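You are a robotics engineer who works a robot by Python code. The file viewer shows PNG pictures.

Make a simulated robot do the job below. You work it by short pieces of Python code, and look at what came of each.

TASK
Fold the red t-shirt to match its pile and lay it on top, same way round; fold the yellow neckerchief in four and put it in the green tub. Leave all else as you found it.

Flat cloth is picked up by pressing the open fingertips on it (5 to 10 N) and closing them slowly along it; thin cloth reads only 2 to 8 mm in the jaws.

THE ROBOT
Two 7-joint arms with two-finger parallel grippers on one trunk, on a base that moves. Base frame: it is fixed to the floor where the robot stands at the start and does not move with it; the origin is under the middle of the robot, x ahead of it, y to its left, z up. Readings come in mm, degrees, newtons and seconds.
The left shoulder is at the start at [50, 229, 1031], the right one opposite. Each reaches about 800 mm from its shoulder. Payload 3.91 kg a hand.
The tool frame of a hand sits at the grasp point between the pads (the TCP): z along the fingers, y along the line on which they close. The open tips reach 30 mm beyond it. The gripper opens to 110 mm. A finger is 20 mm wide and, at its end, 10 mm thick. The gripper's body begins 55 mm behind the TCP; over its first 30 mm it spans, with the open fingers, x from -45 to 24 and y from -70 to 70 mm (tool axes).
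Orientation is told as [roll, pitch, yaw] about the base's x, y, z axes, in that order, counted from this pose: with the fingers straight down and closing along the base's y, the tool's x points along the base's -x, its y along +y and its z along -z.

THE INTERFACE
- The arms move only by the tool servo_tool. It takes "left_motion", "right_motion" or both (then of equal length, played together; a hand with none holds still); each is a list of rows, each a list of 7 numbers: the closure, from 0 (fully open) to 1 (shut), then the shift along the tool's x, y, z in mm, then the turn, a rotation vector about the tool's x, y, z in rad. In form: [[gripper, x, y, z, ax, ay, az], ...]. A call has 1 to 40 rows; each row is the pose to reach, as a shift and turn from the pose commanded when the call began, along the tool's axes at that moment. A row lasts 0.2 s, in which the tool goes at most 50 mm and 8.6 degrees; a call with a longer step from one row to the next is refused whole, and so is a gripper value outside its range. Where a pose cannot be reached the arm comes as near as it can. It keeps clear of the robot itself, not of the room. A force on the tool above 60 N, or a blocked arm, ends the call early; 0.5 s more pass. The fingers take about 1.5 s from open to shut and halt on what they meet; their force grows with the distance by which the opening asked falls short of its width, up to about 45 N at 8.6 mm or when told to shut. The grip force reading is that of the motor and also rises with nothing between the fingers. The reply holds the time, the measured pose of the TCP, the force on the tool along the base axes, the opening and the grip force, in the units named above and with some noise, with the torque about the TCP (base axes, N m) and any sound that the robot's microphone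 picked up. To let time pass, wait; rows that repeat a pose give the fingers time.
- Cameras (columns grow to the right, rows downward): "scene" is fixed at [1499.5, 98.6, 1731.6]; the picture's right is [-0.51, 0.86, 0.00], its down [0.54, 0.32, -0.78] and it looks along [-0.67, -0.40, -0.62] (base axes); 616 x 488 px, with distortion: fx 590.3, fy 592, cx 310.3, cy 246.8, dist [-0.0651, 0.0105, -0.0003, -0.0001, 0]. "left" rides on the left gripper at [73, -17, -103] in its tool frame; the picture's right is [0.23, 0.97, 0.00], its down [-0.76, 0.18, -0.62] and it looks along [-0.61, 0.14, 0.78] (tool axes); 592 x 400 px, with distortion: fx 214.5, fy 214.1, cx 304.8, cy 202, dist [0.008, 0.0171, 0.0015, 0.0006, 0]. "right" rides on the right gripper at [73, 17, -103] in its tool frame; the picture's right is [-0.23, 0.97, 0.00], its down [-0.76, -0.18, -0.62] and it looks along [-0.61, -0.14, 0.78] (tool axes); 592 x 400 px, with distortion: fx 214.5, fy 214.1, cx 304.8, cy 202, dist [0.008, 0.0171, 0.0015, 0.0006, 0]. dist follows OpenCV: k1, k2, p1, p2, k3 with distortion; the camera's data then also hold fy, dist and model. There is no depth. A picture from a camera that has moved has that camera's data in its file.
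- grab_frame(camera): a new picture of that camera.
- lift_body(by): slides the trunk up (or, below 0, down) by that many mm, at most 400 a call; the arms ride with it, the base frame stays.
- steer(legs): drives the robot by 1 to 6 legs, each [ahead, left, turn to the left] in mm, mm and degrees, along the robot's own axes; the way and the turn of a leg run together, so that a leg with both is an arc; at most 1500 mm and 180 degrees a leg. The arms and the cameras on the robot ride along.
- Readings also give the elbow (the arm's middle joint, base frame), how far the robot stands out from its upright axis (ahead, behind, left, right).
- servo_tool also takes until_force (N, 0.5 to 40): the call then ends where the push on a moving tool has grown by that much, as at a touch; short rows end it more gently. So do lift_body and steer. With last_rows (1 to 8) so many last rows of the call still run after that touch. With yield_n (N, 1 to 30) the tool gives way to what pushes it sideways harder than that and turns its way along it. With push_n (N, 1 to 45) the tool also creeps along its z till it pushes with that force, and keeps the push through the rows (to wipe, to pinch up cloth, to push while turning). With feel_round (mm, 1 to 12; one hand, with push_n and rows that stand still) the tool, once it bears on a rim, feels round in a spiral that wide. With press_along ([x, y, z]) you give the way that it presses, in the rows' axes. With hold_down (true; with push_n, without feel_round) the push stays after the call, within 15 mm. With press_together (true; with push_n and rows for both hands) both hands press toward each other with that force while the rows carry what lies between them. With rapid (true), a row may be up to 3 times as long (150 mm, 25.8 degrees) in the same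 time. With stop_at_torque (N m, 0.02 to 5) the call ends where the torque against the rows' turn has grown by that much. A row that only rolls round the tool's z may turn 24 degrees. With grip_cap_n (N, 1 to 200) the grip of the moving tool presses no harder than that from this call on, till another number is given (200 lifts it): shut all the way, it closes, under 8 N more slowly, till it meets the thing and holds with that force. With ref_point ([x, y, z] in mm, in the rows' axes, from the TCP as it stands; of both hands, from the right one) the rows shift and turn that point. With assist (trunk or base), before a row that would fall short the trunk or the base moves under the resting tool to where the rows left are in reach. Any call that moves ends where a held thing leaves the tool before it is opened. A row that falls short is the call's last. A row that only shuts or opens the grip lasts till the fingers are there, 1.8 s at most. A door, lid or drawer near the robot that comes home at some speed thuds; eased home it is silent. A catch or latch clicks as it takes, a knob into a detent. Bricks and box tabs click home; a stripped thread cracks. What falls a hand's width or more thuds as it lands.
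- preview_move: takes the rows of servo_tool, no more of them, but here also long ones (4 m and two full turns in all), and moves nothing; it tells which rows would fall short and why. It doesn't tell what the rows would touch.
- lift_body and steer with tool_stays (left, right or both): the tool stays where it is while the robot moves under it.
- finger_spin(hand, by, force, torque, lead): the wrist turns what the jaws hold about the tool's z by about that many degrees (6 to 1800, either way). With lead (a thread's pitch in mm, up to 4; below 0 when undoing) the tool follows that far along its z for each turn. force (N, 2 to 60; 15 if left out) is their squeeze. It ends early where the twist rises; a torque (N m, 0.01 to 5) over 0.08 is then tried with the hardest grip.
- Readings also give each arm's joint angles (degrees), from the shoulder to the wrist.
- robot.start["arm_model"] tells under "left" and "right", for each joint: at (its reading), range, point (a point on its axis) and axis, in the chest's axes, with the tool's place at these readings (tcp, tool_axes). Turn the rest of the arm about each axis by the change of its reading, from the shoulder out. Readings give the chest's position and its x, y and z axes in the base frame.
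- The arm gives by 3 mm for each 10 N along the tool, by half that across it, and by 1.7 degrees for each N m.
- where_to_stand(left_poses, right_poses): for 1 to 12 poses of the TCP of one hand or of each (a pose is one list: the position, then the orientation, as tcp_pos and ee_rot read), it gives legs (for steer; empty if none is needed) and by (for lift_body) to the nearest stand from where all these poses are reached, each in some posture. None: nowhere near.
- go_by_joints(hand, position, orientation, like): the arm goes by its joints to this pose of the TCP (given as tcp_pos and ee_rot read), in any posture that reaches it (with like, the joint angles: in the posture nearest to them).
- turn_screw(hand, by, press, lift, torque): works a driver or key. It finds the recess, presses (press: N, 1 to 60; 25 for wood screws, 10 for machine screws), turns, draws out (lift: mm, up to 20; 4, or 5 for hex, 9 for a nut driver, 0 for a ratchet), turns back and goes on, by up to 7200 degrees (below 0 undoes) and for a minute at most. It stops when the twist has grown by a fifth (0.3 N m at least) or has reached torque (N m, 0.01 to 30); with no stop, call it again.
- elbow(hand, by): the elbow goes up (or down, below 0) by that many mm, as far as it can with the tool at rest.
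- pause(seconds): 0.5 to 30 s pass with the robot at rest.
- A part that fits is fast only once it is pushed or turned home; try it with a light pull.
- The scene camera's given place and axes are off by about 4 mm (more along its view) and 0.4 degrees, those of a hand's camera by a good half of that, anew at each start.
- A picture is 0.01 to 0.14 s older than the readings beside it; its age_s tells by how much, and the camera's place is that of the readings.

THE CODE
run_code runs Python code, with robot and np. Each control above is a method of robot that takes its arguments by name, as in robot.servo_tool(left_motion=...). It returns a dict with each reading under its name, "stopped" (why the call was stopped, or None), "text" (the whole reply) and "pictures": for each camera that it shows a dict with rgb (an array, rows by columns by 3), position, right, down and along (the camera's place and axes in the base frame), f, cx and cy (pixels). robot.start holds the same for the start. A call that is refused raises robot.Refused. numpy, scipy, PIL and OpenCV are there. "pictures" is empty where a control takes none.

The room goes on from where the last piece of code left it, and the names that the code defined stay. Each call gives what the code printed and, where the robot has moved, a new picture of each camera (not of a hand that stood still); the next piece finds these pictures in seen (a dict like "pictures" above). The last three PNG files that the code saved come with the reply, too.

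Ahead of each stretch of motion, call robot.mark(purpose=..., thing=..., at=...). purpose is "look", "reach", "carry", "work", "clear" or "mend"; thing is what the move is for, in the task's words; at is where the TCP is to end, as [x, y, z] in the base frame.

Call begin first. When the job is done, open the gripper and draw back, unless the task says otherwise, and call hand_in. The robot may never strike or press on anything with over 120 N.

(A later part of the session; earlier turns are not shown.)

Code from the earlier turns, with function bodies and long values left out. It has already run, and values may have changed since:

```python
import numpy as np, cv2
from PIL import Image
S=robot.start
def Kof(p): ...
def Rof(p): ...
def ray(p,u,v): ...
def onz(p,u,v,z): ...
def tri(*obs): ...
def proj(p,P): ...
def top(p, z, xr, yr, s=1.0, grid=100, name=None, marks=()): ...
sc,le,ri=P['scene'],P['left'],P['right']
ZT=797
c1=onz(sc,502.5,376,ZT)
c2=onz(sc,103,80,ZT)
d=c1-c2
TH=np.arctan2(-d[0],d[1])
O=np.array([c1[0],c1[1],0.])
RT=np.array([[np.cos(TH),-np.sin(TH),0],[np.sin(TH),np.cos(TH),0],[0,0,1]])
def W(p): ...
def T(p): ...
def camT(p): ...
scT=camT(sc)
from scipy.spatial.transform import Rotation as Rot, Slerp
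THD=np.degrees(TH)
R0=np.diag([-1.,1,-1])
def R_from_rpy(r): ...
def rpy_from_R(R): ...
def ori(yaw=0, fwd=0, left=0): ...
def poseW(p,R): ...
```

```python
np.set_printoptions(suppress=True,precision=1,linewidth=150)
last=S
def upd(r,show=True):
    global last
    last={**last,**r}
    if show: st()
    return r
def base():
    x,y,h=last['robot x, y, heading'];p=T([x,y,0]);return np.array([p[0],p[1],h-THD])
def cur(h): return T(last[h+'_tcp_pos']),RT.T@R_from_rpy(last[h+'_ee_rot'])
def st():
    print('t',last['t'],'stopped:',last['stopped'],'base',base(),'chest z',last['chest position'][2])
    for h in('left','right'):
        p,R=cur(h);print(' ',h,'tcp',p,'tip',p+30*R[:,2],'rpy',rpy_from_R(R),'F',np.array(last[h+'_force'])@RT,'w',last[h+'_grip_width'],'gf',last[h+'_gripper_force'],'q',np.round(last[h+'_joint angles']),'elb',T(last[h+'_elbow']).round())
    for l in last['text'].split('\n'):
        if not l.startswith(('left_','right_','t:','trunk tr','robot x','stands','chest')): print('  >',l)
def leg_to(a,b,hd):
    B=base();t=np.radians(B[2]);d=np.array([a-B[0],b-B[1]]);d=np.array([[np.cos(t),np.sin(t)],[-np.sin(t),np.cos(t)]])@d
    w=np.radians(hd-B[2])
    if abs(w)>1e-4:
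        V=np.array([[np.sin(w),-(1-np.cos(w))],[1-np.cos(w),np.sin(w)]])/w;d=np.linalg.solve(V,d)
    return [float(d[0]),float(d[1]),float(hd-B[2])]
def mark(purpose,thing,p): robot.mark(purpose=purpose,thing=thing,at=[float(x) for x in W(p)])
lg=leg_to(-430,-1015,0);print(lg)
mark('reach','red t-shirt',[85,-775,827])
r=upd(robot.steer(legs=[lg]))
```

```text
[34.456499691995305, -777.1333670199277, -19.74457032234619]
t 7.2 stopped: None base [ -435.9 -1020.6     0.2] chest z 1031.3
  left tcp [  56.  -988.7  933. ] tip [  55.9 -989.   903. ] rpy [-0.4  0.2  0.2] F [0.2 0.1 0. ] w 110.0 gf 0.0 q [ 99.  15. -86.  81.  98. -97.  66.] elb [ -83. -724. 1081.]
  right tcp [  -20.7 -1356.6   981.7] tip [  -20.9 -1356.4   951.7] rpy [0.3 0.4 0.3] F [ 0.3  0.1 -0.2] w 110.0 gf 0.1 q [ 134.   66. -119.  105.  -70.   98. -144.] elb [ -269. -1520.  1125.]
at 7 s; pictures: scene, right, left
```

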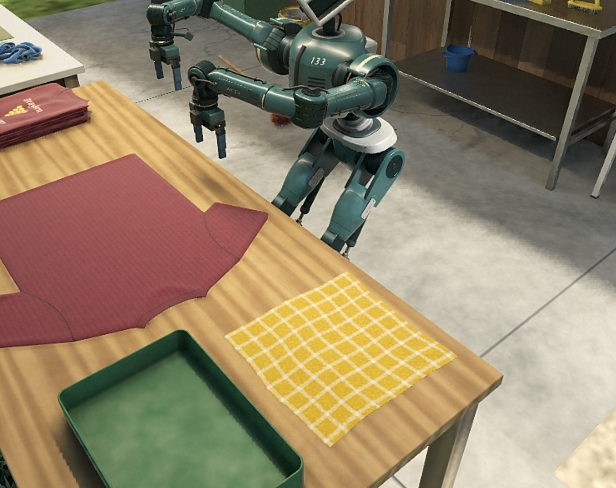

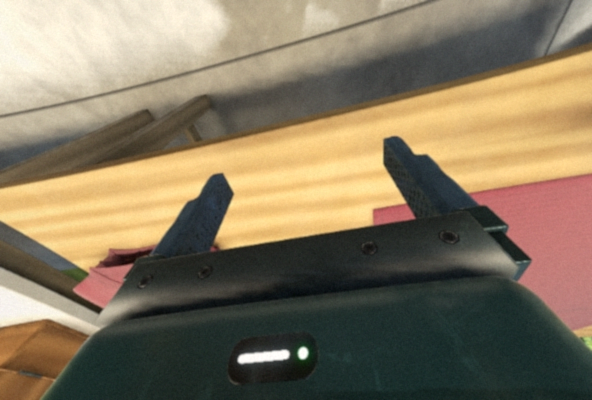

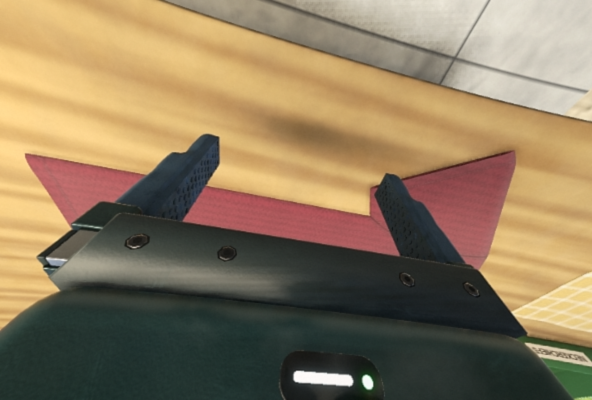

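```python
A1={k:camT(v) for k,v in seen.items()}
print('hem',tri((scT,134.3,153.3),(A1['left'],25,153),(A1['right'],373,209)))
print('slv',tri((scT,268,213),(A1['left'],514,150)))
print('pit',tri((scT,204,212),(A1['left'],369,215)))
print('pile corner',tri((scT,54,82.5),(A1['right'],73,290)))
Image.fromarray(A1['right']['rgb'][200:350,30:260]).resize((1380,900),Image.BICUBIC).save('r.png')

def path(h,wps,n=None):
    """wps: list of (tip position, R, opening mm, rows). Smooth spline from the current pose. Returns list of (tcp,R,open)"""
    from scipy.interpolate import PchipInterpolator as PI
    p,R=cur(h);ts=[0];ps=[p+30*R[:,2]];Rs=[R];gs=[G[h]]
    for w in wps:
        ts.append(ts[-1]+w[3]);ps.append(np.array(w[0],float));Rs.append(w[1]);gs.append(w[2])
    f=PI(ts,np.array(ps));sl=Slerp(ts,Rot.from_matrix(Rs));out=[]
    for t in range(1,ts[-1]+1):
        Rm=sl(t).as_matrix();out.append((f(t)-30*Rm[:,2],Rm,float(np.interp(t,ts,gs))))
    return out
def rows(h,pa):
    p,R=cur(h)
    return [[float(np.clip(1-g/110,0,1))]+[float(x) for x in R.T@(q-p)]+[float(x) for x in Rot.from_matrix(R.T@Rm).as_rotvec()] for q,Rm,g in pa]
G={'left':110,'right':110}
def args(L,Rr):
    a={}
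    if L: a['left_motion']=rows('left',path('left',L))
    if Rr: a['right_motion']=rows('right',path('right',Rr))
    return a
def prev(L=None,Rr=None):
    a=args(L,Rr)
    for k,v in a.items():
        v=np.array([[0]*7]+v);print(k,len(v)-1,'max step',np.linalg.norm(np.diff(v[:,1:4],axis=0),axis=1).max().round(1),np.degrees(np.linalg.norm(np.diff(v[:,4:],axis=0),axis=1).max()).round(1))
    print(robot.preview_move(**a)['text'])
def go(L=None,Rr=None,show=True,**kw):
    r=robot.servo_tool(**args(L,Rr),**kw)
    if L:G['left']=L[-1][2]
    if Rr:G['right']=Rr[-1][2]
    return upd(r,show)
def tip(h):
    p,R=cur(h);return p+30*R[:,2]
AM=S['arm_model']
def fk(h,q,full=False):
    m=AM[h];R=np.eye(3);t=np.zeros(3);pts=[];ax=[]
    for i in range(7):
        a=np.array(m['axis'][i]);a=a/np.linalg.norm(a);p=np.array(m['point'][i])
        pts.append(R@p+t);ax.append(R@a)
        Ri=Rot.from_rotvec(a*np.radians(q[i]-m['at'][i])).as_matrix()
        t=t+R@(p-Ri@p);R=R@Ri
    P=R@np.array(m['tcp'])+t;Rt=R@np.array(m['tool_axes']).T
    return (P,Rt,np.array(pts),np.array(ax)) if full else (P,Rt)
from scipy.optimize import least_squares
def ik(h,tp,R,q0,B=None,cz=None):
    B=base() if B is None else B;cz=last['chest position'][2] if cz is None else cz
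    Rb=Rot.from_euler('z',B[2],degrees=True).as_matrix()
    p=Rb.T@(np.array(tp,float)-30*R[:,2]-np.array([B[0],B[1],cz]))+[3,0,0];Rg=Rb.T@R
    rg=np.array(AM[h]['range']);q0=np.clip(q0,rg[:,0]+2.1,rg[:,1]-2.1);mid=rg.mean(1);hw=(rg[:,1]-rg[:,0])/2
    def f(q):
        P,Rt=fk(h,q);return np.r_[P-p,200*Rot.from_matrix(Rt@Rg.T).as_rotvec(),.01*(q-q0),.5*((q-mid)/hw)**5]
    s=least_squares(f,q0,bounds=(rg[:,0]+2,rg[:,1]-2),max_nfev=40)
    el=Rb@fk(h,s.x,True)[2][3]+[B[0],B[1],cz]
    return s.x,np.linalg.norm(s.fun[:6]),el
def chain(h,seq,q=None):
    q=np.array(last[h+'_joint angles']) if q is None else q
    for s in seq:
        q,e,el=ik(h,s[0],s[1],q,*s[2:]);print(h,np.array(s[0]),'err %.1f'%e,q.round(),'elb',el.round())
    return q
B2=[-170,-1020,0]
chain('left',[([85,-775,860],ori(0,35)),([85,-775,797],ori(0,35)),([-120,-775,900],ori(0,10)),([58,-775,990],ori(0,0)),([58,-775,990],ori(0,0),B2),([190,-775,930],ori(0,-30),B2),([250,-775,810],ori(0,-50),B2),([250,-775,810],ori(0,-65),B2),([400,-775,870],ori(0,0),B2),([535,-775,797],ori(0,25),B2),([140,-775,820],ori(0,70),B2)])
chain('right',[([185,-1250,860],ori(0,35)),([185,-1250,797],ori(0,35)),([-30,-1250,850],ori(0,10)),([58,-1250,890],ori(0,0)),([58,-1250,890],ori(0,0),B2),([120,-1250,870],ori(0,-30),B2),([150,-1250,810],ori(0,-50),B2),([150,-1250,810],ori(0,-65),B2),([300,-1250,870],ori(0,0),B2),([435,-1250,797],ori(0,0),B2),([240,-1250,820],ori(0,70),B2)])
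```

```text
hem (array([  167.1, -1281.2,   803.8]), [4.0, 4.2, 4.7])
slv (array([  33.8, -749. ,  801. ]), [0.4, 0.4])
pit (array([ 166.3, -865.6,  800. ]), [0.2, 0.2])
pile corner (array([  201.3, -1871.3,   852.7]), [5.3, 5.3])
left [  85 -775  860] err 0.0 [ 92.  60. -91. 118.  61. -73.  62.] elb [-216. -532. 1037.]
left [  85 -775  797] err 0.0 [ 84.  59. -94. 117.  52. -67.  66.] elb [-214. -534. 1013.]
left [-120 -775  900] err 0.0 [105.  71. -84. 140.  99. -95.  69.] elb [-274. -504. 1064.]
left [  58 -775  990] err 0.0 [ 114.   43.  -94.   83.  106. -105.   42.] elb [-166. -596. 1129.]
left [  58 -775  990] err 0.0 [ 133.   71.  -89.  138.  132. -106.   74.] elb [ -32. -505. 1115.]
left [ 190 -775  930] err 0.0 [ 116.   48. -109.   97.  129. -109.   50.] elb [  81. -572. 1122.]
left [ 250 -775  810] err 0.0 [  98.   27. -124.   60.  134. -113.   27.] elb [ 163. -665. 1058.]
left [ 250 -775  810] err 28.2 [ 100.   18. -145.   55.  152. -113.   18.] elb [ 176. -705. 1069.]
left [ 400 -775  870] err 0.0 [ 116.   30. -126.   69.  119.  -79.   28.] elb [ 134. -649. 1140.]
left [ 535 -775  797] err 0.0 [  99.   24. -121.   52.  102.  -52.   28.] elb [ 168. -681. 1067.]
left [ 140 -775  820] err 68.8 [  65.   67. -145.  142.  -65.  -97.  119.] elb [  -6. -511.  960.]
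right [  185 -1250   860] err 0.0 [ 108.   44. -114.   94. -107.   56. -122.] elb [ -156. -1449.  1096.]
right [  185 -1250   797] err 0.0 [  99.   43. -113.   93. -116.   53. -118.] elb [ -148. -1448.  1062.]
right [  -30 -1250   850] err 0.0 [ 112.   60. -108.  124.  -89.   80. -116.] elb [ -220. -1506.  1090.]
right [   58 -1250   890] err 0.0 [ 110.   44. -104.   92.  -76.   90. -134.] elb [ -162. -1452.  1107.]
right [   58 -1250   890] err 29.7 [ 102.   69.  -80.  142.  -65.  101. -104.] elb [    8. -1531.  1062.]
right [  120 -1250   870] err 0.0 [  99.   57.  -95.  117.  -58.  105. -117.] elb [   64. -1498.  1058.]
right [  150 -1250   810] err 0.0 [  93.   44. -109.   93.  -52.  108. -131.] elb [  116. -1452.  1037.]
right [  150 -1250   810] err 0.0 [  95.   35. -122.   81.  -39.  113. -140.] elb [  143. -1415.  1042.]
right [  300 -1250   870] err 0.0 [ 113.   47. -110.   99.  -75.   85. -131.] elb [   91. -1462.  1112.]
right [  435 -1250   797] err 0.0 [  96.   26. -107.   56.  -77.   81. -153.] elb [  165. -1370.  1057.]
right [  240 -1250   820] err 42.9 [ -22.   20.    5.  142. -162.   47. -170.] elb [ -211. -1356.   754.]
at 7 s; pictures: r.png
```

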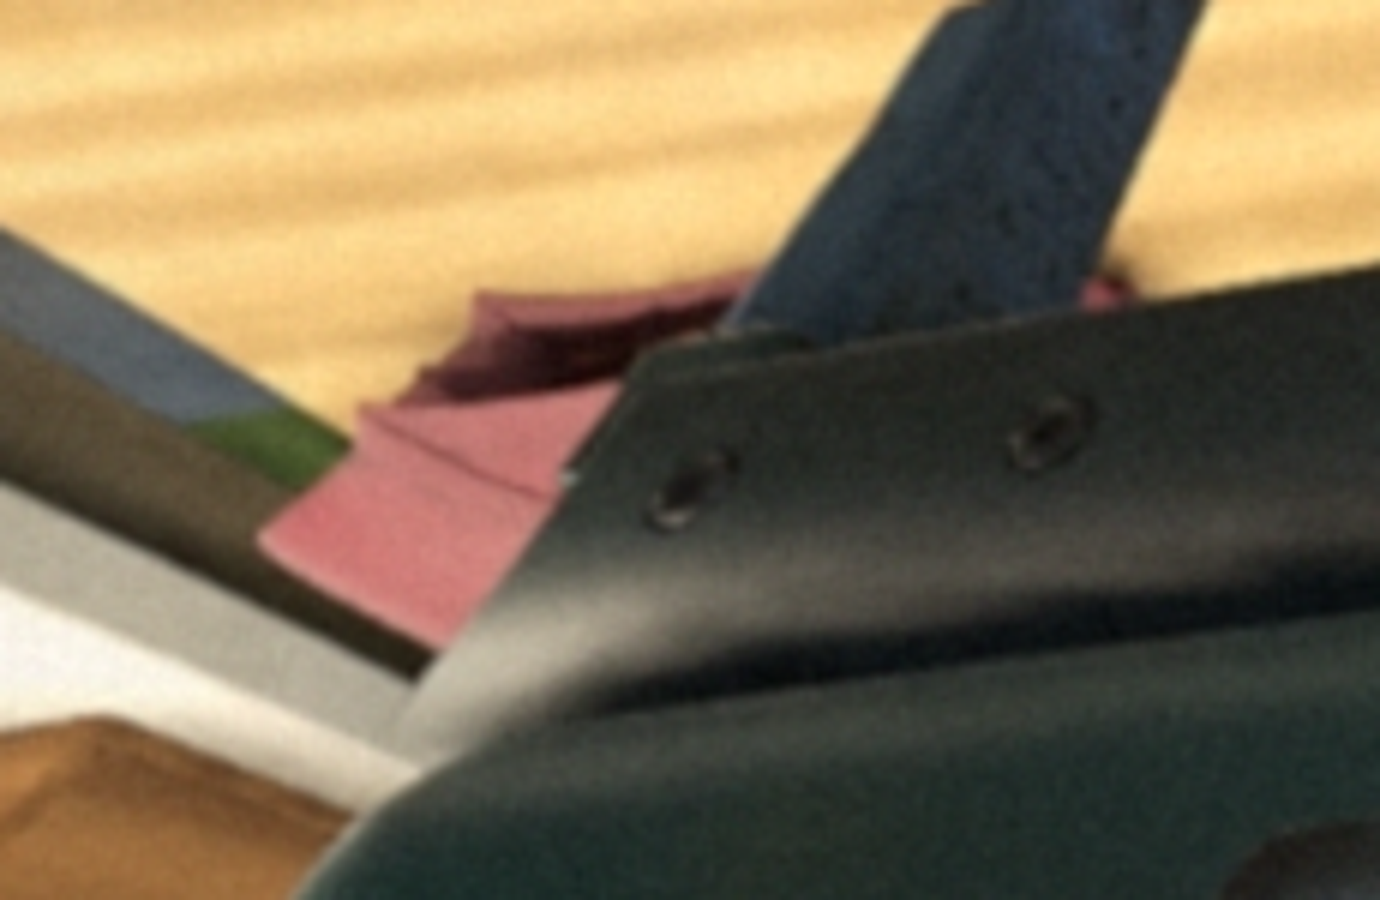

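```python
c=A1['right']
for n,u,v,z in [('top R corner',73,290,852),('top R neck',89.6,267.5,852),('bot R neck',109,248,812),('bot L corner',218,247.5,805),('hem',373,209,800),('table corner',0,188,797)]:
    print(n,onz(c,u,v,z))
for n,u,v,z in [('top R corner',55,82.7,852),('top R neck',70.5,88,852),('top L neck',89,100,852),('top L corner',88,105.7,848),('bot L corner',87,121,799),('bot L neck',91.5,111.5,812)]:
    print(n,onz(scT,u,v,z))
L=[([75,-790,870],ori(0,25),70,7),([84,-778,822],ori(0,30),60,4)]
Rr=[([160,-1262,880],ori(0,25),70,7),([186,-1246,822],ori(0,30),60,4)]
prev(L,Rr)
```

```text
top R corner [  195.7 -1859.8   852. ]
top R neck [  143.6 -1777.    852. ]
bot R neck [  141.7 -1771.8   812. ]
bot L corner [  195.4 -1580.4   805. ]
hem [  166.8 -1276.9   800. ]
table corner [   -1.8 -1833.2   797. ]
top R corner [  195.7 -1883.1   852. ]
top R neck [  169.  -1795.5   852. ]
top L neck [  157.8 -1649.3   852. ]
top L corner [  176.4 -1615.7   848. ]
bot L corner [  195.3 -1606.8   799. ]
bot L neck [  161.2 -1641.    812. ]
left_motion 11 max step 43.2 3.6
right_motion 11 max step 40.5 3.6
every row is in reach
at 7 s; pictures: scene
```

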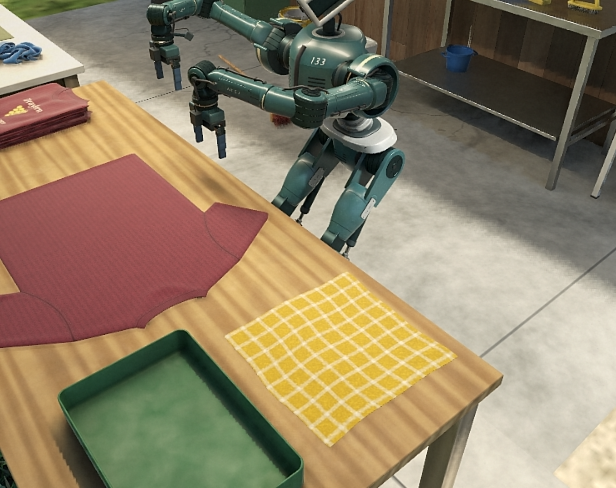

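```python
mark('reach','red t-shirt',[84,-778,827])
L=[([75,-790,870],ori(0,25),70,7),([84,-778,822],ori(0,30),60,4)]
Rr=[([160,-1255,880],ori(0,25),70,7),([186,-1238,822],ori(0,30),60,4)]
r=go(L,Rr)
```

```text
t 10.0 stopped: None base [ -435.9 -1020.7     0.2] chest z 1030.0
  left tcp [  69.4 -778.3  847.9] tip [  84.4 -778.2  821.9] rpy [  0.1 -30.1   0.1] F [0.7 0.2 0.4] w 59.8 gf 0.0 q [ 89.  58. -92. 116.  62. -72.  63.] elb [-202. -535. 1026.]
  right tcp [  171.3 -1238.    847.9] tip [  186.3 -1237.9   821.9] rpy [ -0.  -30.1   0. ] F [-0.1  0.2  0.1] w 59.2 gf 0.1 q [ 110.   39. -122.   91. -101.   52. -122.] elb [ -138. -1426.  1106.]
  > left joints allow a turn about the tool's z of: [240.0, -110.0]
  > right joints allow a turn about the tool's z of: [300.0, -50.0]
at 10 s; pictures: scene, right, left
```

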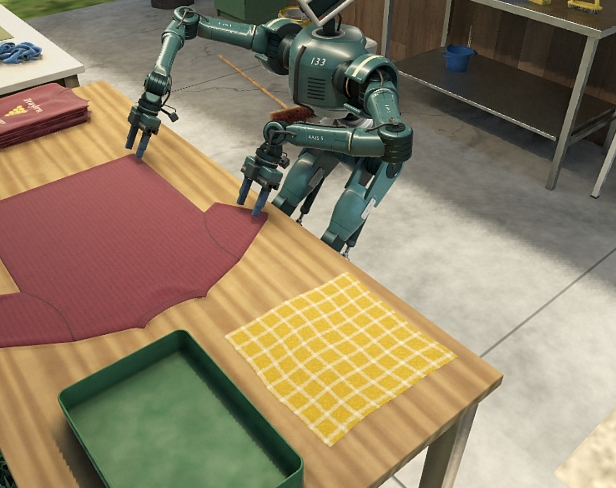

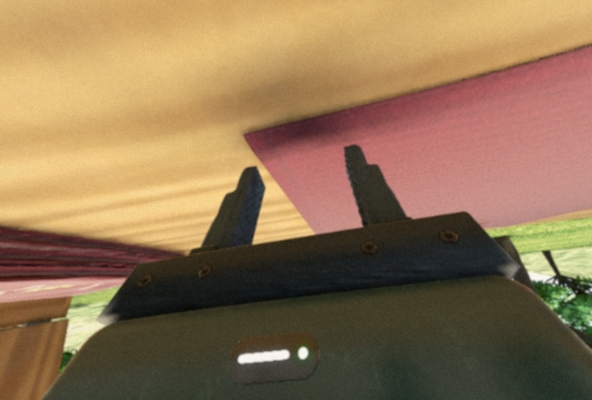

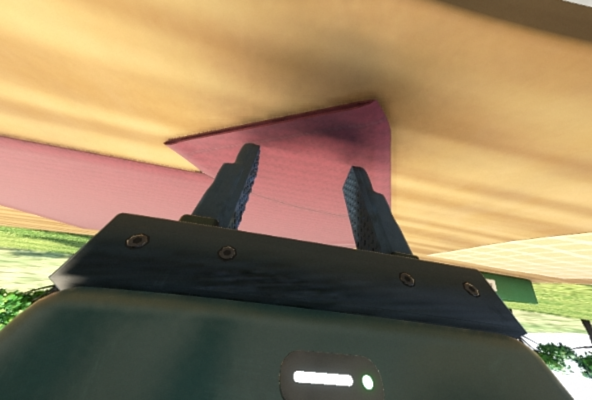

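```python
A2={k:camT(v) for k,v in seen.items()}
print('hem',onz(A2['right'],244,134,800),tri((A2['right'],244,134),(A1['right'],373,209),(A1['left'],25,153)))
print('slv',onz(A2['left'],377,99,800),onz(A2['left'],164,143,800),tri((A2['left'],377,99),(A1['left'],514,150)))
Image.fromarray(A2['left']['rgb'][60:260,120:440]).resize((1600,1000),Image.BICUBIC).save('l.png')
Image.fromarray(A2['right']['rgb'][100:330,0:400]).resize((1600,920),Image.BICUBIC).save('r.png')
```

```text
hem [  165.1 -1272.8   800. ] (array([  161.4, -1276. ,   807.1]), [6.0, 2.5, 4.9])
slv [  35.1 -749.5  800. ] [ 128.5 -893.5  800. ] (array([  33. , -750.7,  802.7]), [0.1, 0.1])
at 10 s; pictures: l.png, r.png
```

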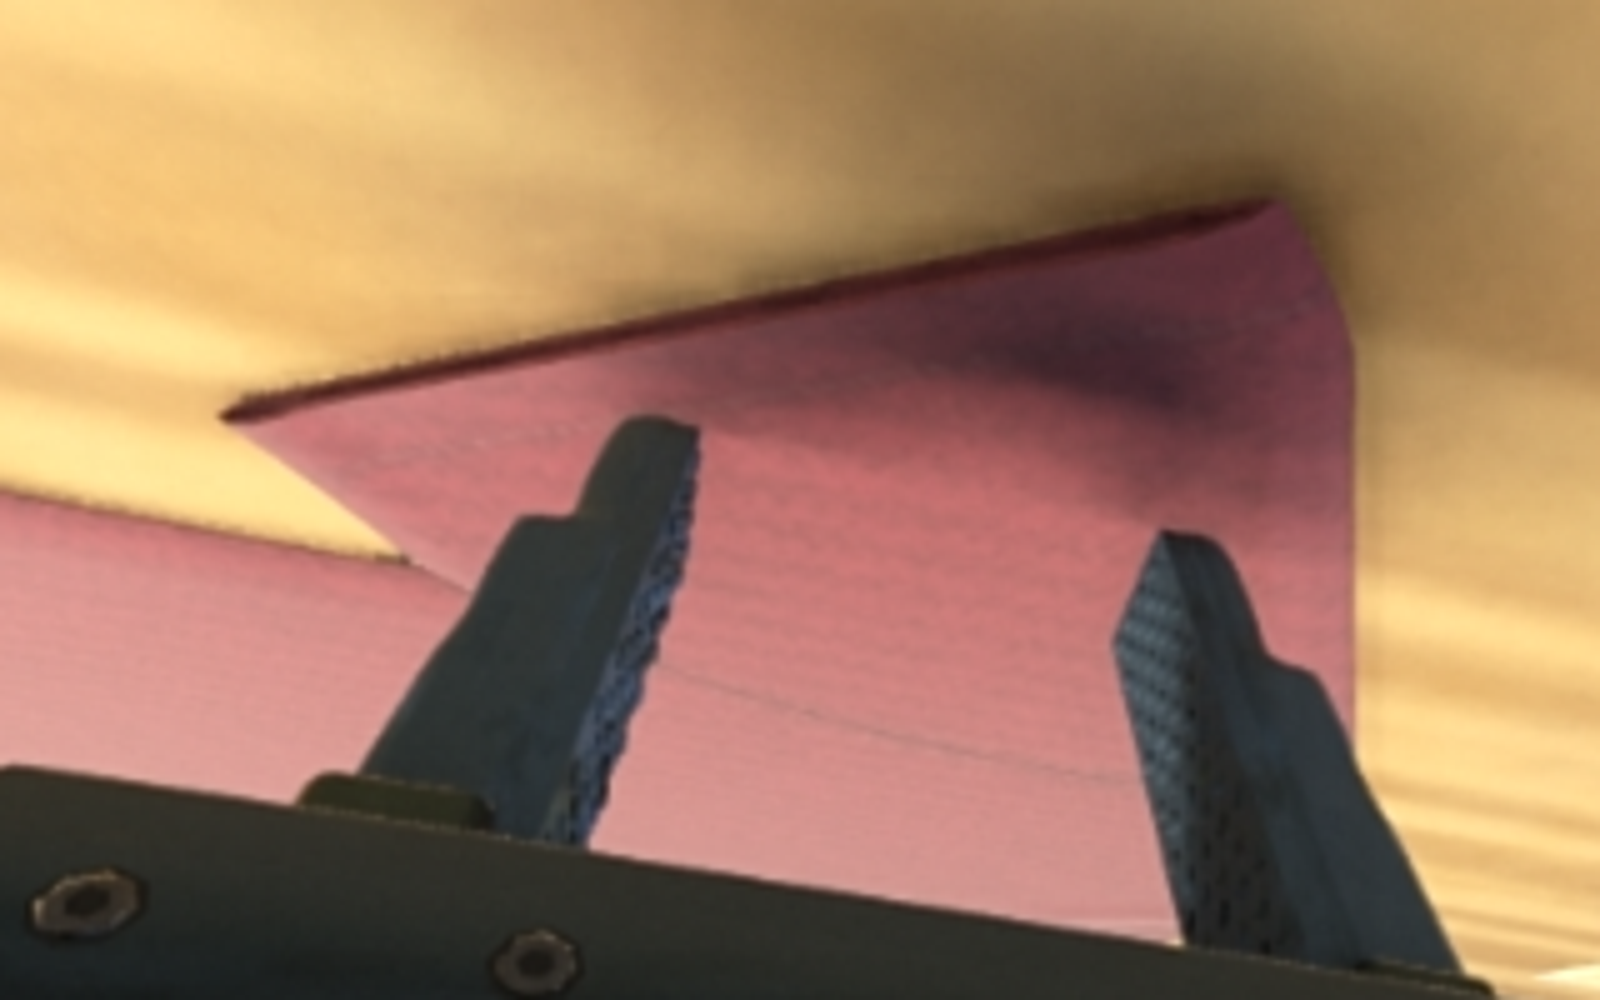

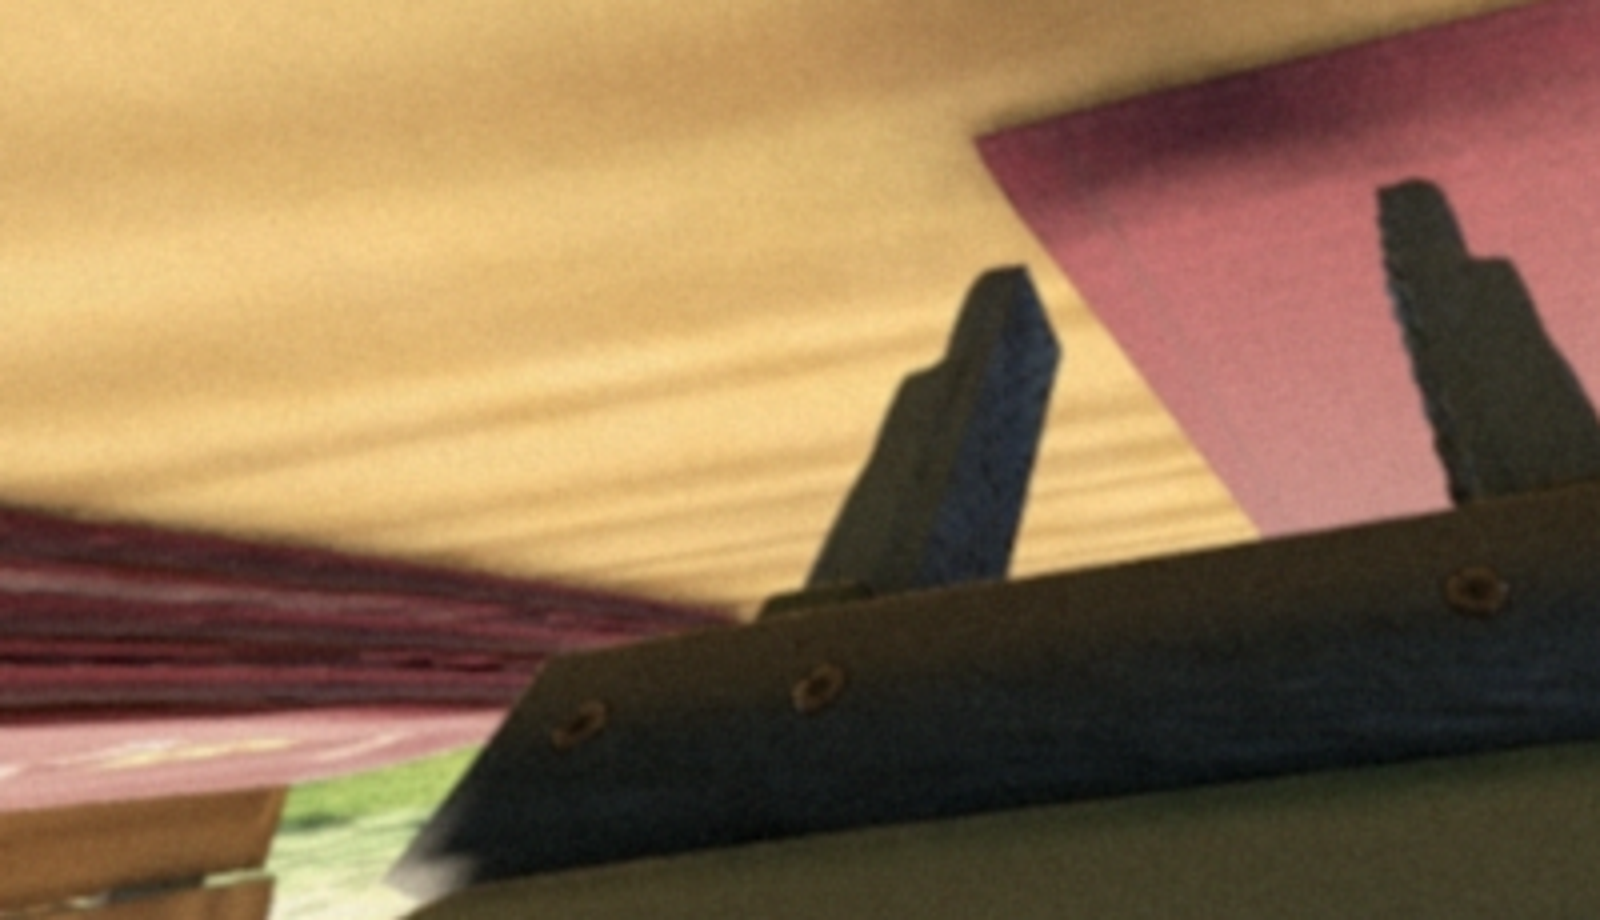

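```python
print(onz(A2['right'],186,253,799),onz(A2['right'],0,226,799))
r=go([([94,-775,797],ori(0,30),60,7)],[([188,-1232,797],ori(0,30),60,7)],until_force=4)
```

```text
[  472.5 -1555.6   799. ] [  220.8 -1564.3   799. ]
t 11.8 stopped: stopped in row 7 (left hand): the force on the tool changed by as much as was asked; the commanded pose now lies on the row's line, as far along as the tool got base [ -435.9 -1020.7     0.2] chest z 1031.8
  left tcp [  75.8 -776.4  833.7] tip [  90.9 -776.4  807.7] rpy [  0.  -30.1  -0.2] F [0.7 0.6 2.1] w 59.8 gf 0.0 q [ 88.  57. -94. 114.  60. -70.  62.] elb [-200. -537. 1023.]
  right tcp [  172.2 -1233.9   831.7] tip [  187.2 -1234.    805.7] rpy [ -0.1 -30.    0. ] F [ 0.1 -0.2  0. ] w 59.2 gf 0.0 q [ 108.   38. -123.   90. -103.   50. -120.] elb [ -133. -1422.  1099.]
  > left joints allow a turn about the tool's z of: [240.0, -120.0]
  > right joints allow a turn about the tool's z of: [300.0, -50.0]
  > stopped in row 7 (left hand): the force on the tool changed by as much as was asked; the commanded pose now lies on the row's line, as far along as the tool got
at 12 s; pictures: scene, right, left
```

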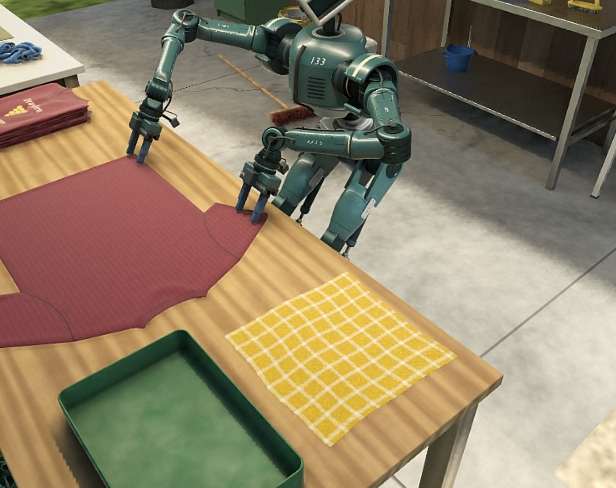

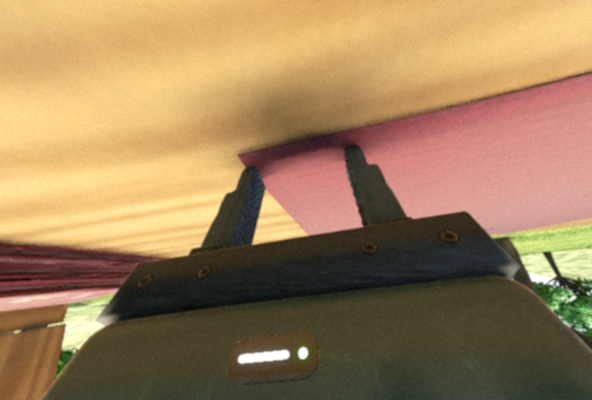

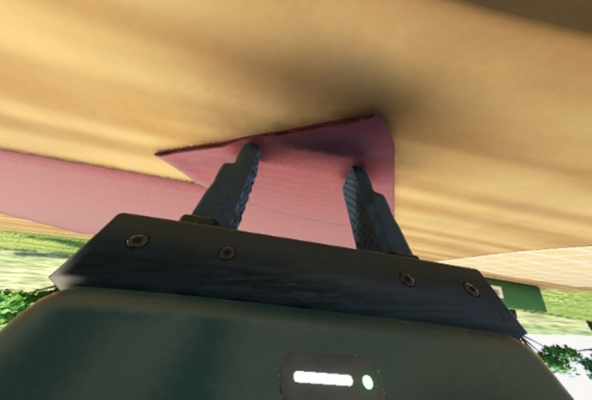

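```python
mark('work','red t-shirt',[80,-800,832])
tl,tr=tip('left'),tip('right');o=ori(0,30)
r=go([(tl,o,60,5),(tl+[0,-20,0],o,0,10),(tl+[0,-20,0],o,0,2)],[(tr,o,60,5),(tr+[0,24,0],o,0,10),(tr+[0,24,0],o,0,2)],push_n=7)
```

```text
t 15.9 stopped: None base [ -435.9 -1020.7     0.2] chest z 1031.8
  left tcp [  77.6 -795.8  833.2] tip [  92.7 -795.8  807.3] rpy [  0.  -30.3   0.1] F [0.7 1.9 7.9] w 4.0 gf 44.9 q [ 87.  54. -93. 114.  59. -72.  65.] elb [-186. -548. 1021.]
  right tcp [  176.9 -1210.8   828.4] tip [  192.2 -1210.7   802.6] rpy [  0.2 -30.6  -0.1] F [ 0.1 -1.9  8.8] w 3.4 gf 42.3 q [ 106.   35. -122.   89. -104.   51. -117.] elb [ -122. -1407.  1096.]
  > left joints allow a turn about the tool's z of: [250.0, -110.0]
  > right joints allow a turn about the tool's z of: [300.0, -50.0]
at 16 s; pictures: scene, right, left
```

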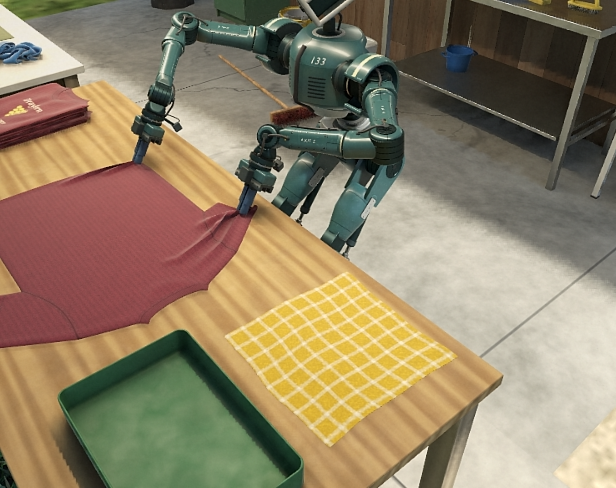

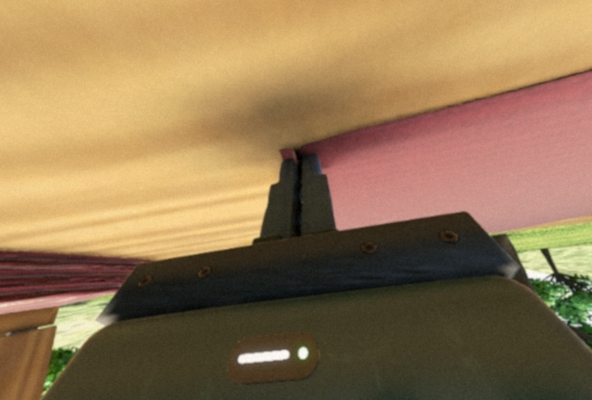

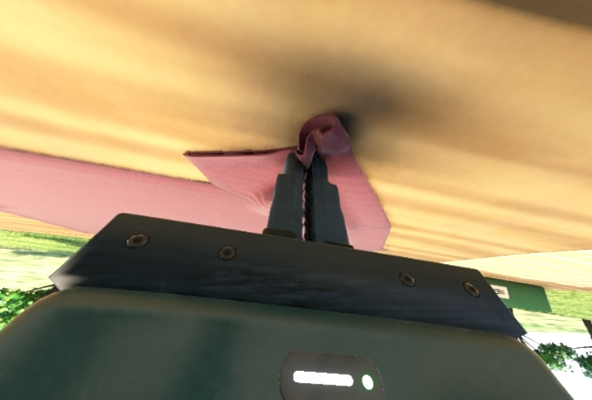

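```python
def view(xr=(-150,850),yr=(-1400,-450),s=1.3,z=800,name='t0.png',p=None):
    p=p or robot.grab_frame(camera='scene')['pictures']['scene']
    top(camT(p),z,xr,yr,s,name=name);return camT(p)
mark('work','red t-shirt',[-125,-790,890])
r=go([([80,-794,825],ori(0,30),0,2),([-20,-790,845],ori(0,25),0,6)],[([180,-1211,820],ori(0,30),0,2),([80,-1213,832],ori(0,25),0,6)])
v=view()
```

```text
t 18.0 stopped: None base [ -435.9 -1020.7     0.2] chest z 1031.6
  left tcp [ -32.5 -789.6  869.3] tip [ -20.  -789.5  842. ] rpy [  0.2 -24.5  -0.1] F [ 1.1  0.1 -0.1] w 3.7 gf 45.4 q [ 90.  65. -88. 135.  69. -83.  71.] elb [-233. -516. 1034.]
  right tcp [   67.8 -1211.8   855.2] tip [   80.2 -1211.8   827.9] rpy [ -0.1 -24.4   0. ] F [0.3 0.4 0.1] w 3.4 gf 41.7 q [ 115.   45. -121.  113. -103.   62. -109.] elb [ -165. -1453.  1119.]
  > left joints allow a turn about the tool's z of: [240.0, -100.0]
  > right joints allow a turn about the tool's z of: [290.0, -60.0]
at 18 s; pictures: scene, right, left, t0.png
```

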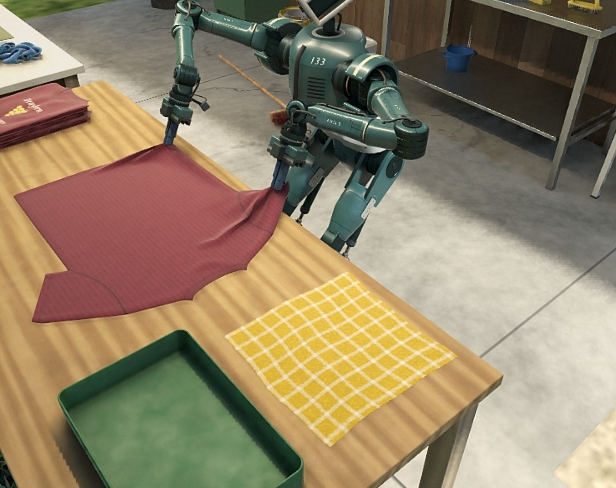

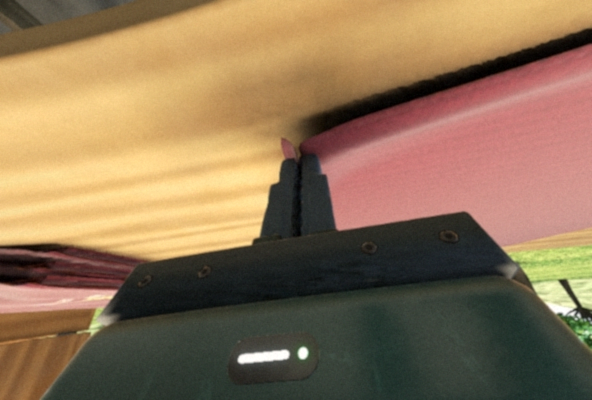

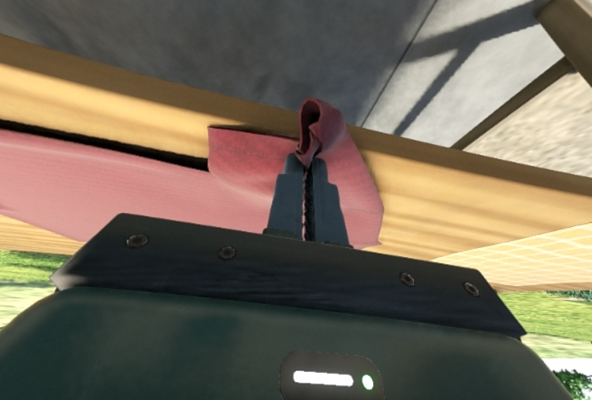

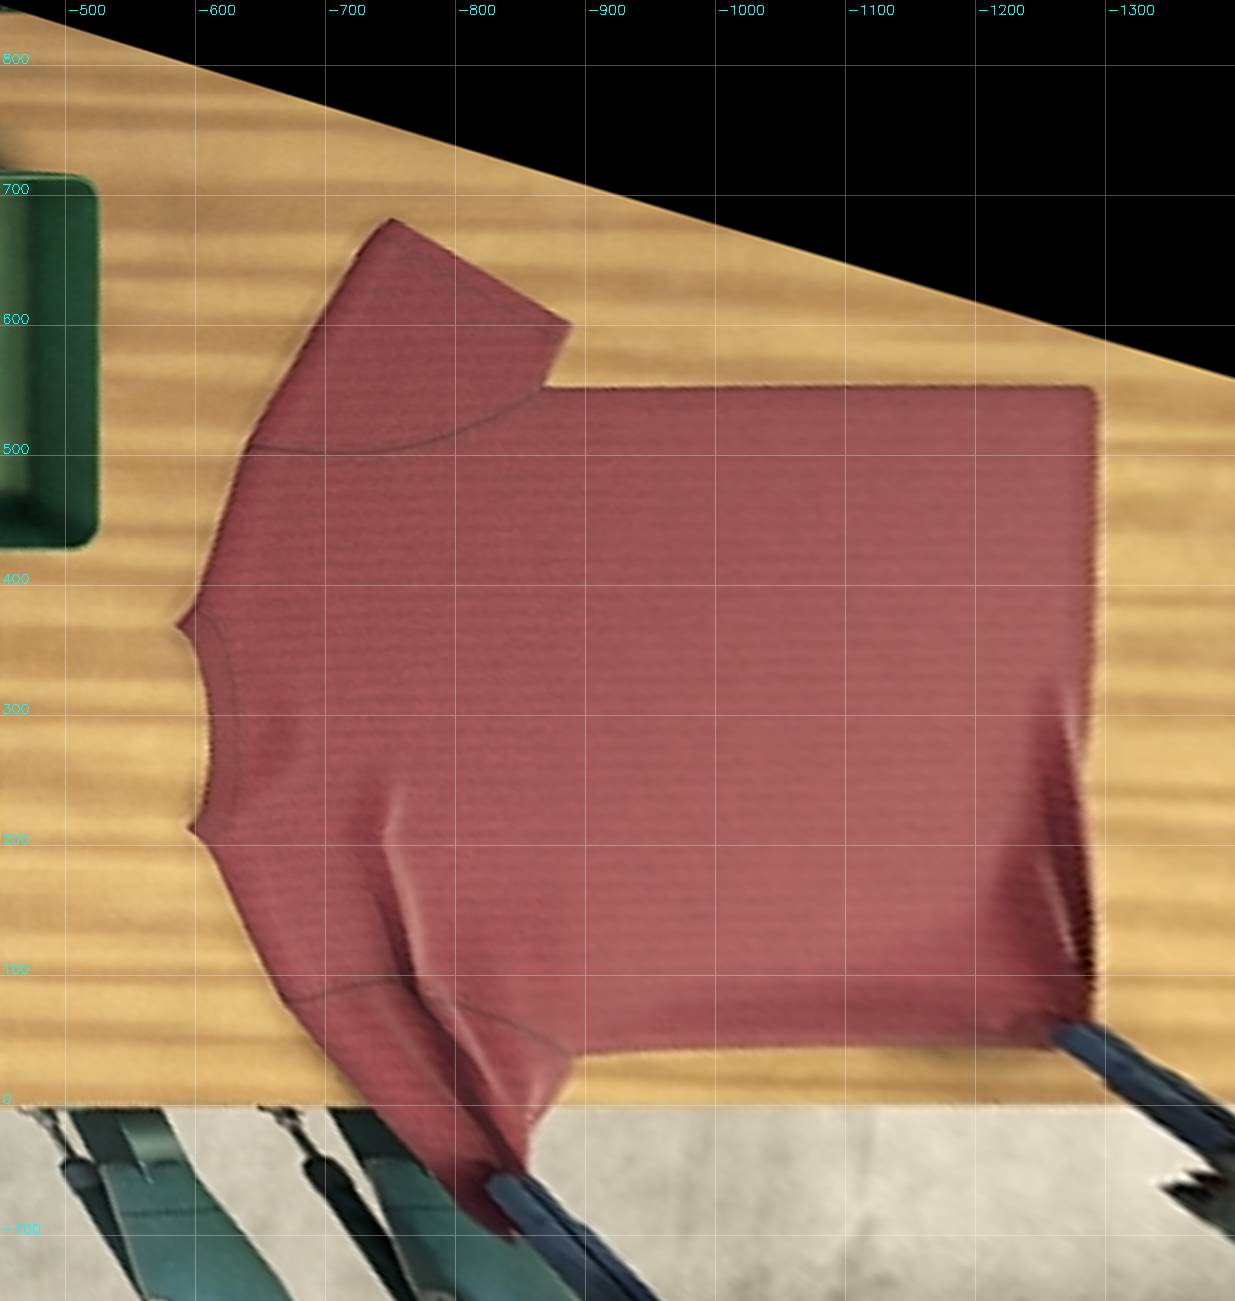

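```python
L=[([-115,-780,868],ori(0,5),0,6)];Rr=[([-22,-1213,842],ori(0,10),0,6)]
prev(L,Rr)
r=go(L,Rr)
v=view()
```

```text
left_motion 6 max step 15.2 3.3
right_motion 6 max step 16.1 2.4
every row is in reach
t 20.2 stopped: None base [ -435.9 -1020.7     0.2] chest z 1030.5
  left tcp [-117.5 -780.4  897.8] tip [-114.8 -780.5  867.9] rpy [-0.2 -5.1 -0.1] F [ 0.6 -0.3 -0.1] w 3.7 gf 45.4 q [ 98.  68. -84. 138.  97. -94.  70.] elb [-254. -506. 1050.]
  right tcp [  -27.6 -1213.7   872.4] tip [  -22.3 -1213.8   842.9] rpy [ -0.1 -10.1   0. ] F [ 0.3  0.6 -0.2] w 3.4 gf 42.3 q [ 122.   50. -121.  124.  -86.   71. -111.] elb [ -194. -1473.  1133.]
  > left joints allow a turn about the tool's z of: [240.0, -100.0]
  > right joints allow a turn about the tool's z of: [280.0, -60.0]
at 21 s; pictures: scene, right, left, t0.png
```

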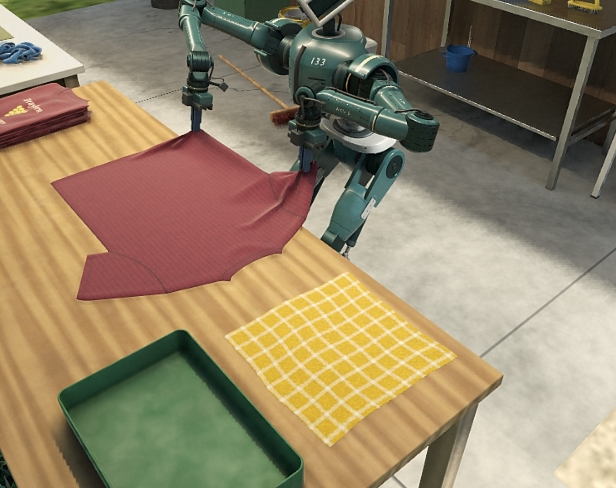

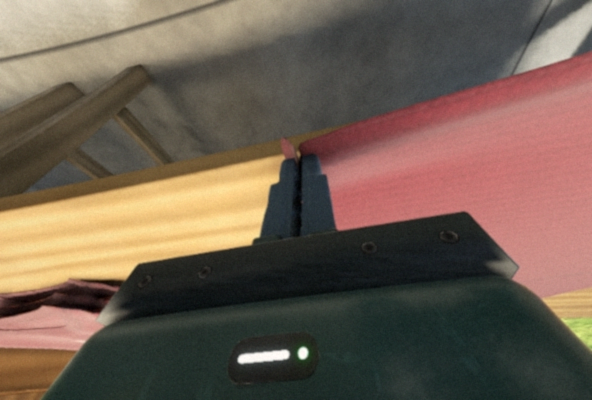

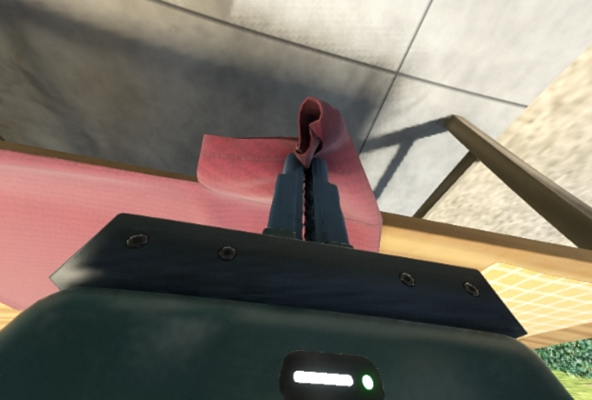

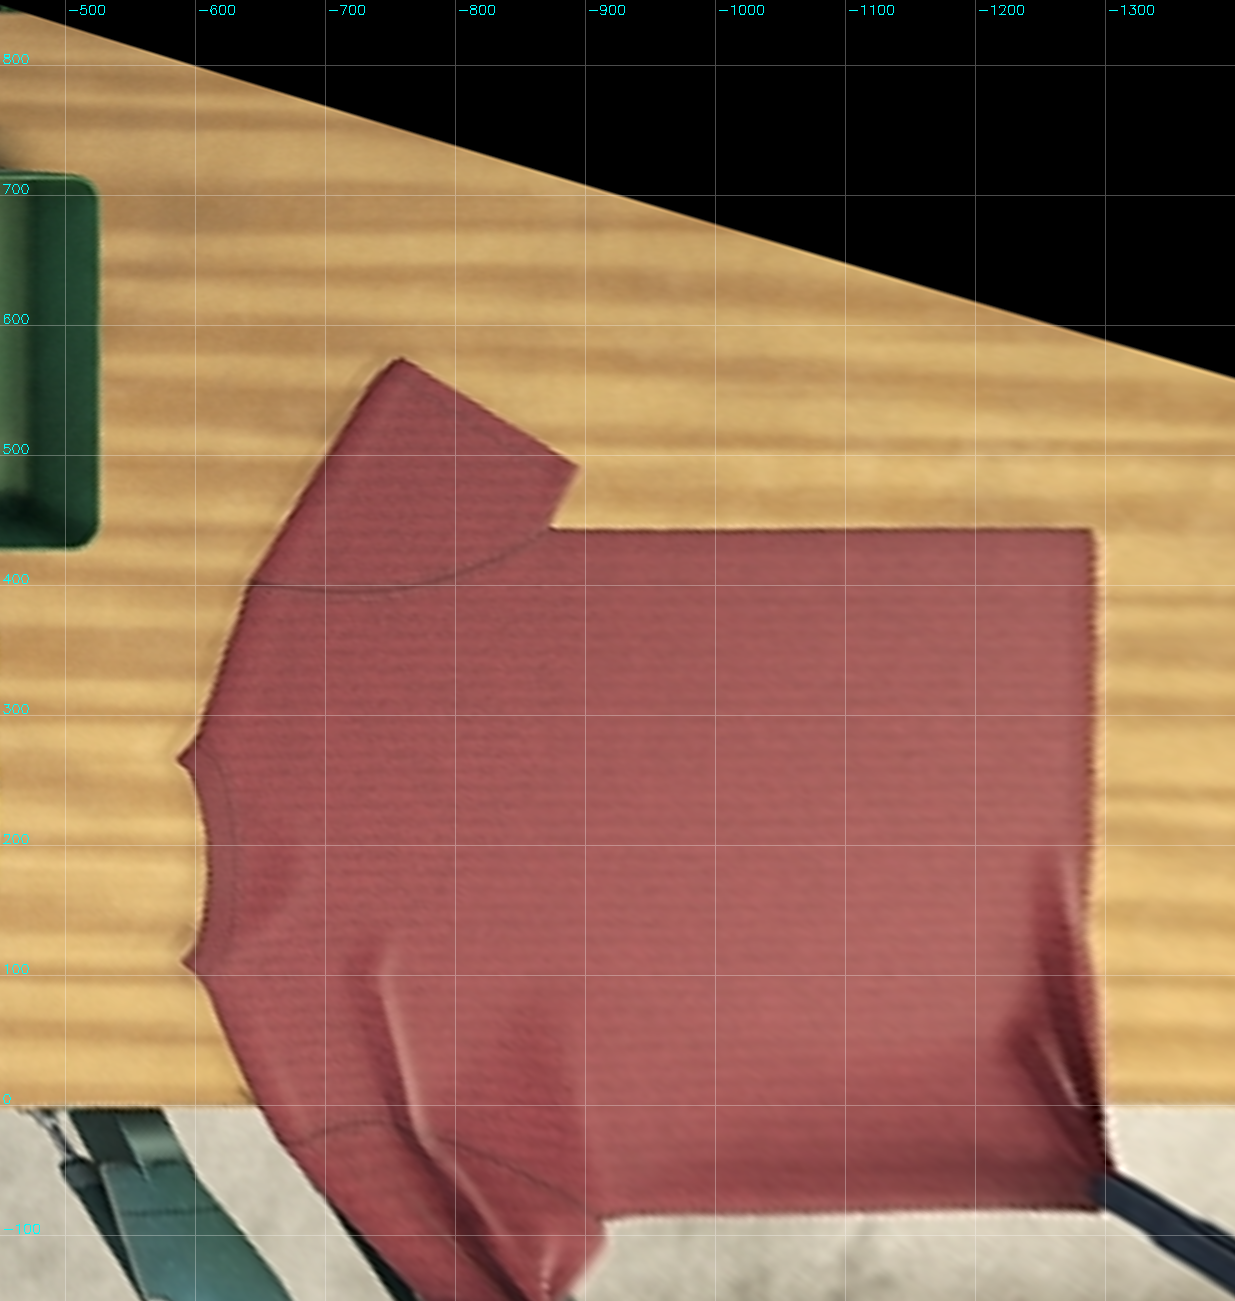

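```python
def arc(a0,rad,ang,b,z0=802): return [a0-rad*np.cos(np.radians(ang)),b,z0+rad*np.sin(np.radians(ang))]
L=[(arc(54,180,50),) ] if False else [(arc(54,180,50,-779),ori(0,0),0,3),(arc(54,180,80,-778),ori(0,-5),0,3),(arc(54,180,110,-778),ori(0,-12),0,4)]
Rr=[(arc(54,84,55,-1214),ori(0,-2),0,3),(arc(54,84,83,-1214),ori(0,-14),0,3),(arc(54,84,110,-1214),ori(0,-28),0,4)]
prev(L,Rr)
```

```text
left_motion 10 max step 34.5 1.8
right_motion 10 max step 16.4 4.0
every row is in reach
at 22 s; pictures: scene
```

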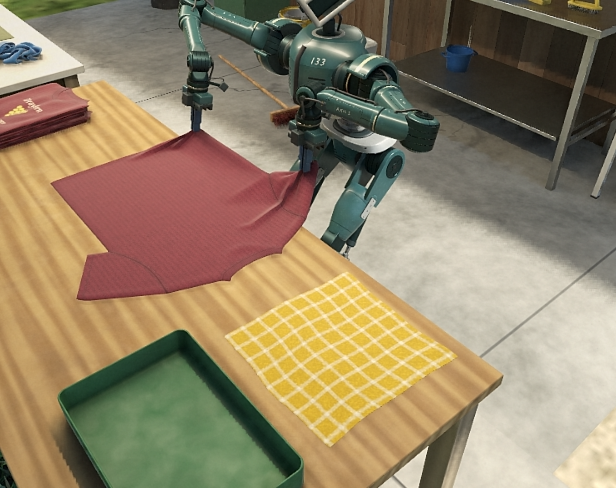

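```python
mark('work','red t-shirt',[122,-778,1000])
r=go(L,Rr)
v=view()
for B in ([-175,-1020,0],[-200,-1020,0]):
    chain('left',[(tip('left'),cur('left')[1],B),([233,-778,820],ori(0,-50),B),([515,-778,805],ori(0,20),B)])
    chain('right',[(tip('right'),cur('right')[1],B),([133,-1214,815],ori(0,-60),B),([425,-1232,802],ori(0,0),B)])
```

```text
t 24.0 stopped: None base [ -435.9 -1020.7     0.2] chest z 1030.0
  left tcp [ 121.6 -778.2  999.8] tip [ 115.4 -778.1  970.5] rpy [ 0.1 12.  -0.2] F [-0.6 -0.7 -0.5] w 3.7 gf 45.2 q [ 111.   26. -101.   52.  111. -111.   27.] elb [-113. -669. 1128.]
  right tcp [   97.  -1213.6   906.6] tip [   82.8 -1213.4   880.2] rpy [ 0.3 28.2 -0.2] F [ 0.3  0.5 -0.5] w 3.4 gf 42.2 q [ 105.   20. -115.   50.  -53.  109. -152.] elb [  -89. -1332.  1098.]
  > left joints allow a turn about the tool's z of: [200.0, -150.0]
  > right joints allow a turn about the tool's z of: [330.0, -20.0]
left [ 115.4 -778.1  970.5] err 0.0 [ 129.   61. -103.  122.  128. -104.   63.] elb [   6. -528. 1131.]
left [ 233 -778  820] err 0.0 [  99.   30. -121.   66.  134. -113.   31.] elb [ 151. -652. 1062.]
left [ 515 -778  805] err 0.0 [  98.   24. -115.   51.  101.  -60.   26.] elb [ 163. -680. 1064.]
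right [   82.8 -1213.4   880.2] err 0.0 [ 118.   52. -113.  124.  -50.   91. -114.] elb [   60. -1482.  1120.]
right [  133 -1214   815] err 0.0 [  96.   35. -119.   88.  -39.  107. -133.] elb [  138. -1413.  1050.]
right [  425 -1232   802] err 0.0 [ 101.   24. -115.   58.  -70.   78. -151.] elb [  161. -1360.  1076.]
left [ 115.4 -778.1  970.5] err 0.0 [ 128.   59. -104.  117.  126. -104.   60.] elb [  -7. -536. 1136.]
left [ 233 -778  820] err 0.0 [ 101.   22. -132.   55.  141. -113.   22.] elb [ 140. -688. 1072.]
left [ 515 -778  805] err 0.0 [  98.   16. -123.   35.  114.  -60.   16.] elb [ 151. -721. 1060.]
right [   82.8 -1213.4   880.2] err 0.0 [ 118.   50. -114.  119.  -50.   92. -117.] elb [   44. -1473.  1122.]
right [  133 -1214   815] err 0.0 [  96.   32. -120.   81.  -39.  109. -136.] elb [  123. -1397.  1050.]
right [  425 -1232   802] err 0.0 [  99.   18. -116.   45.  -67.   80. -157.] elb [  148. -1330.  1067.]
at 24 s; pictures: scene, right, left, t0.png
```

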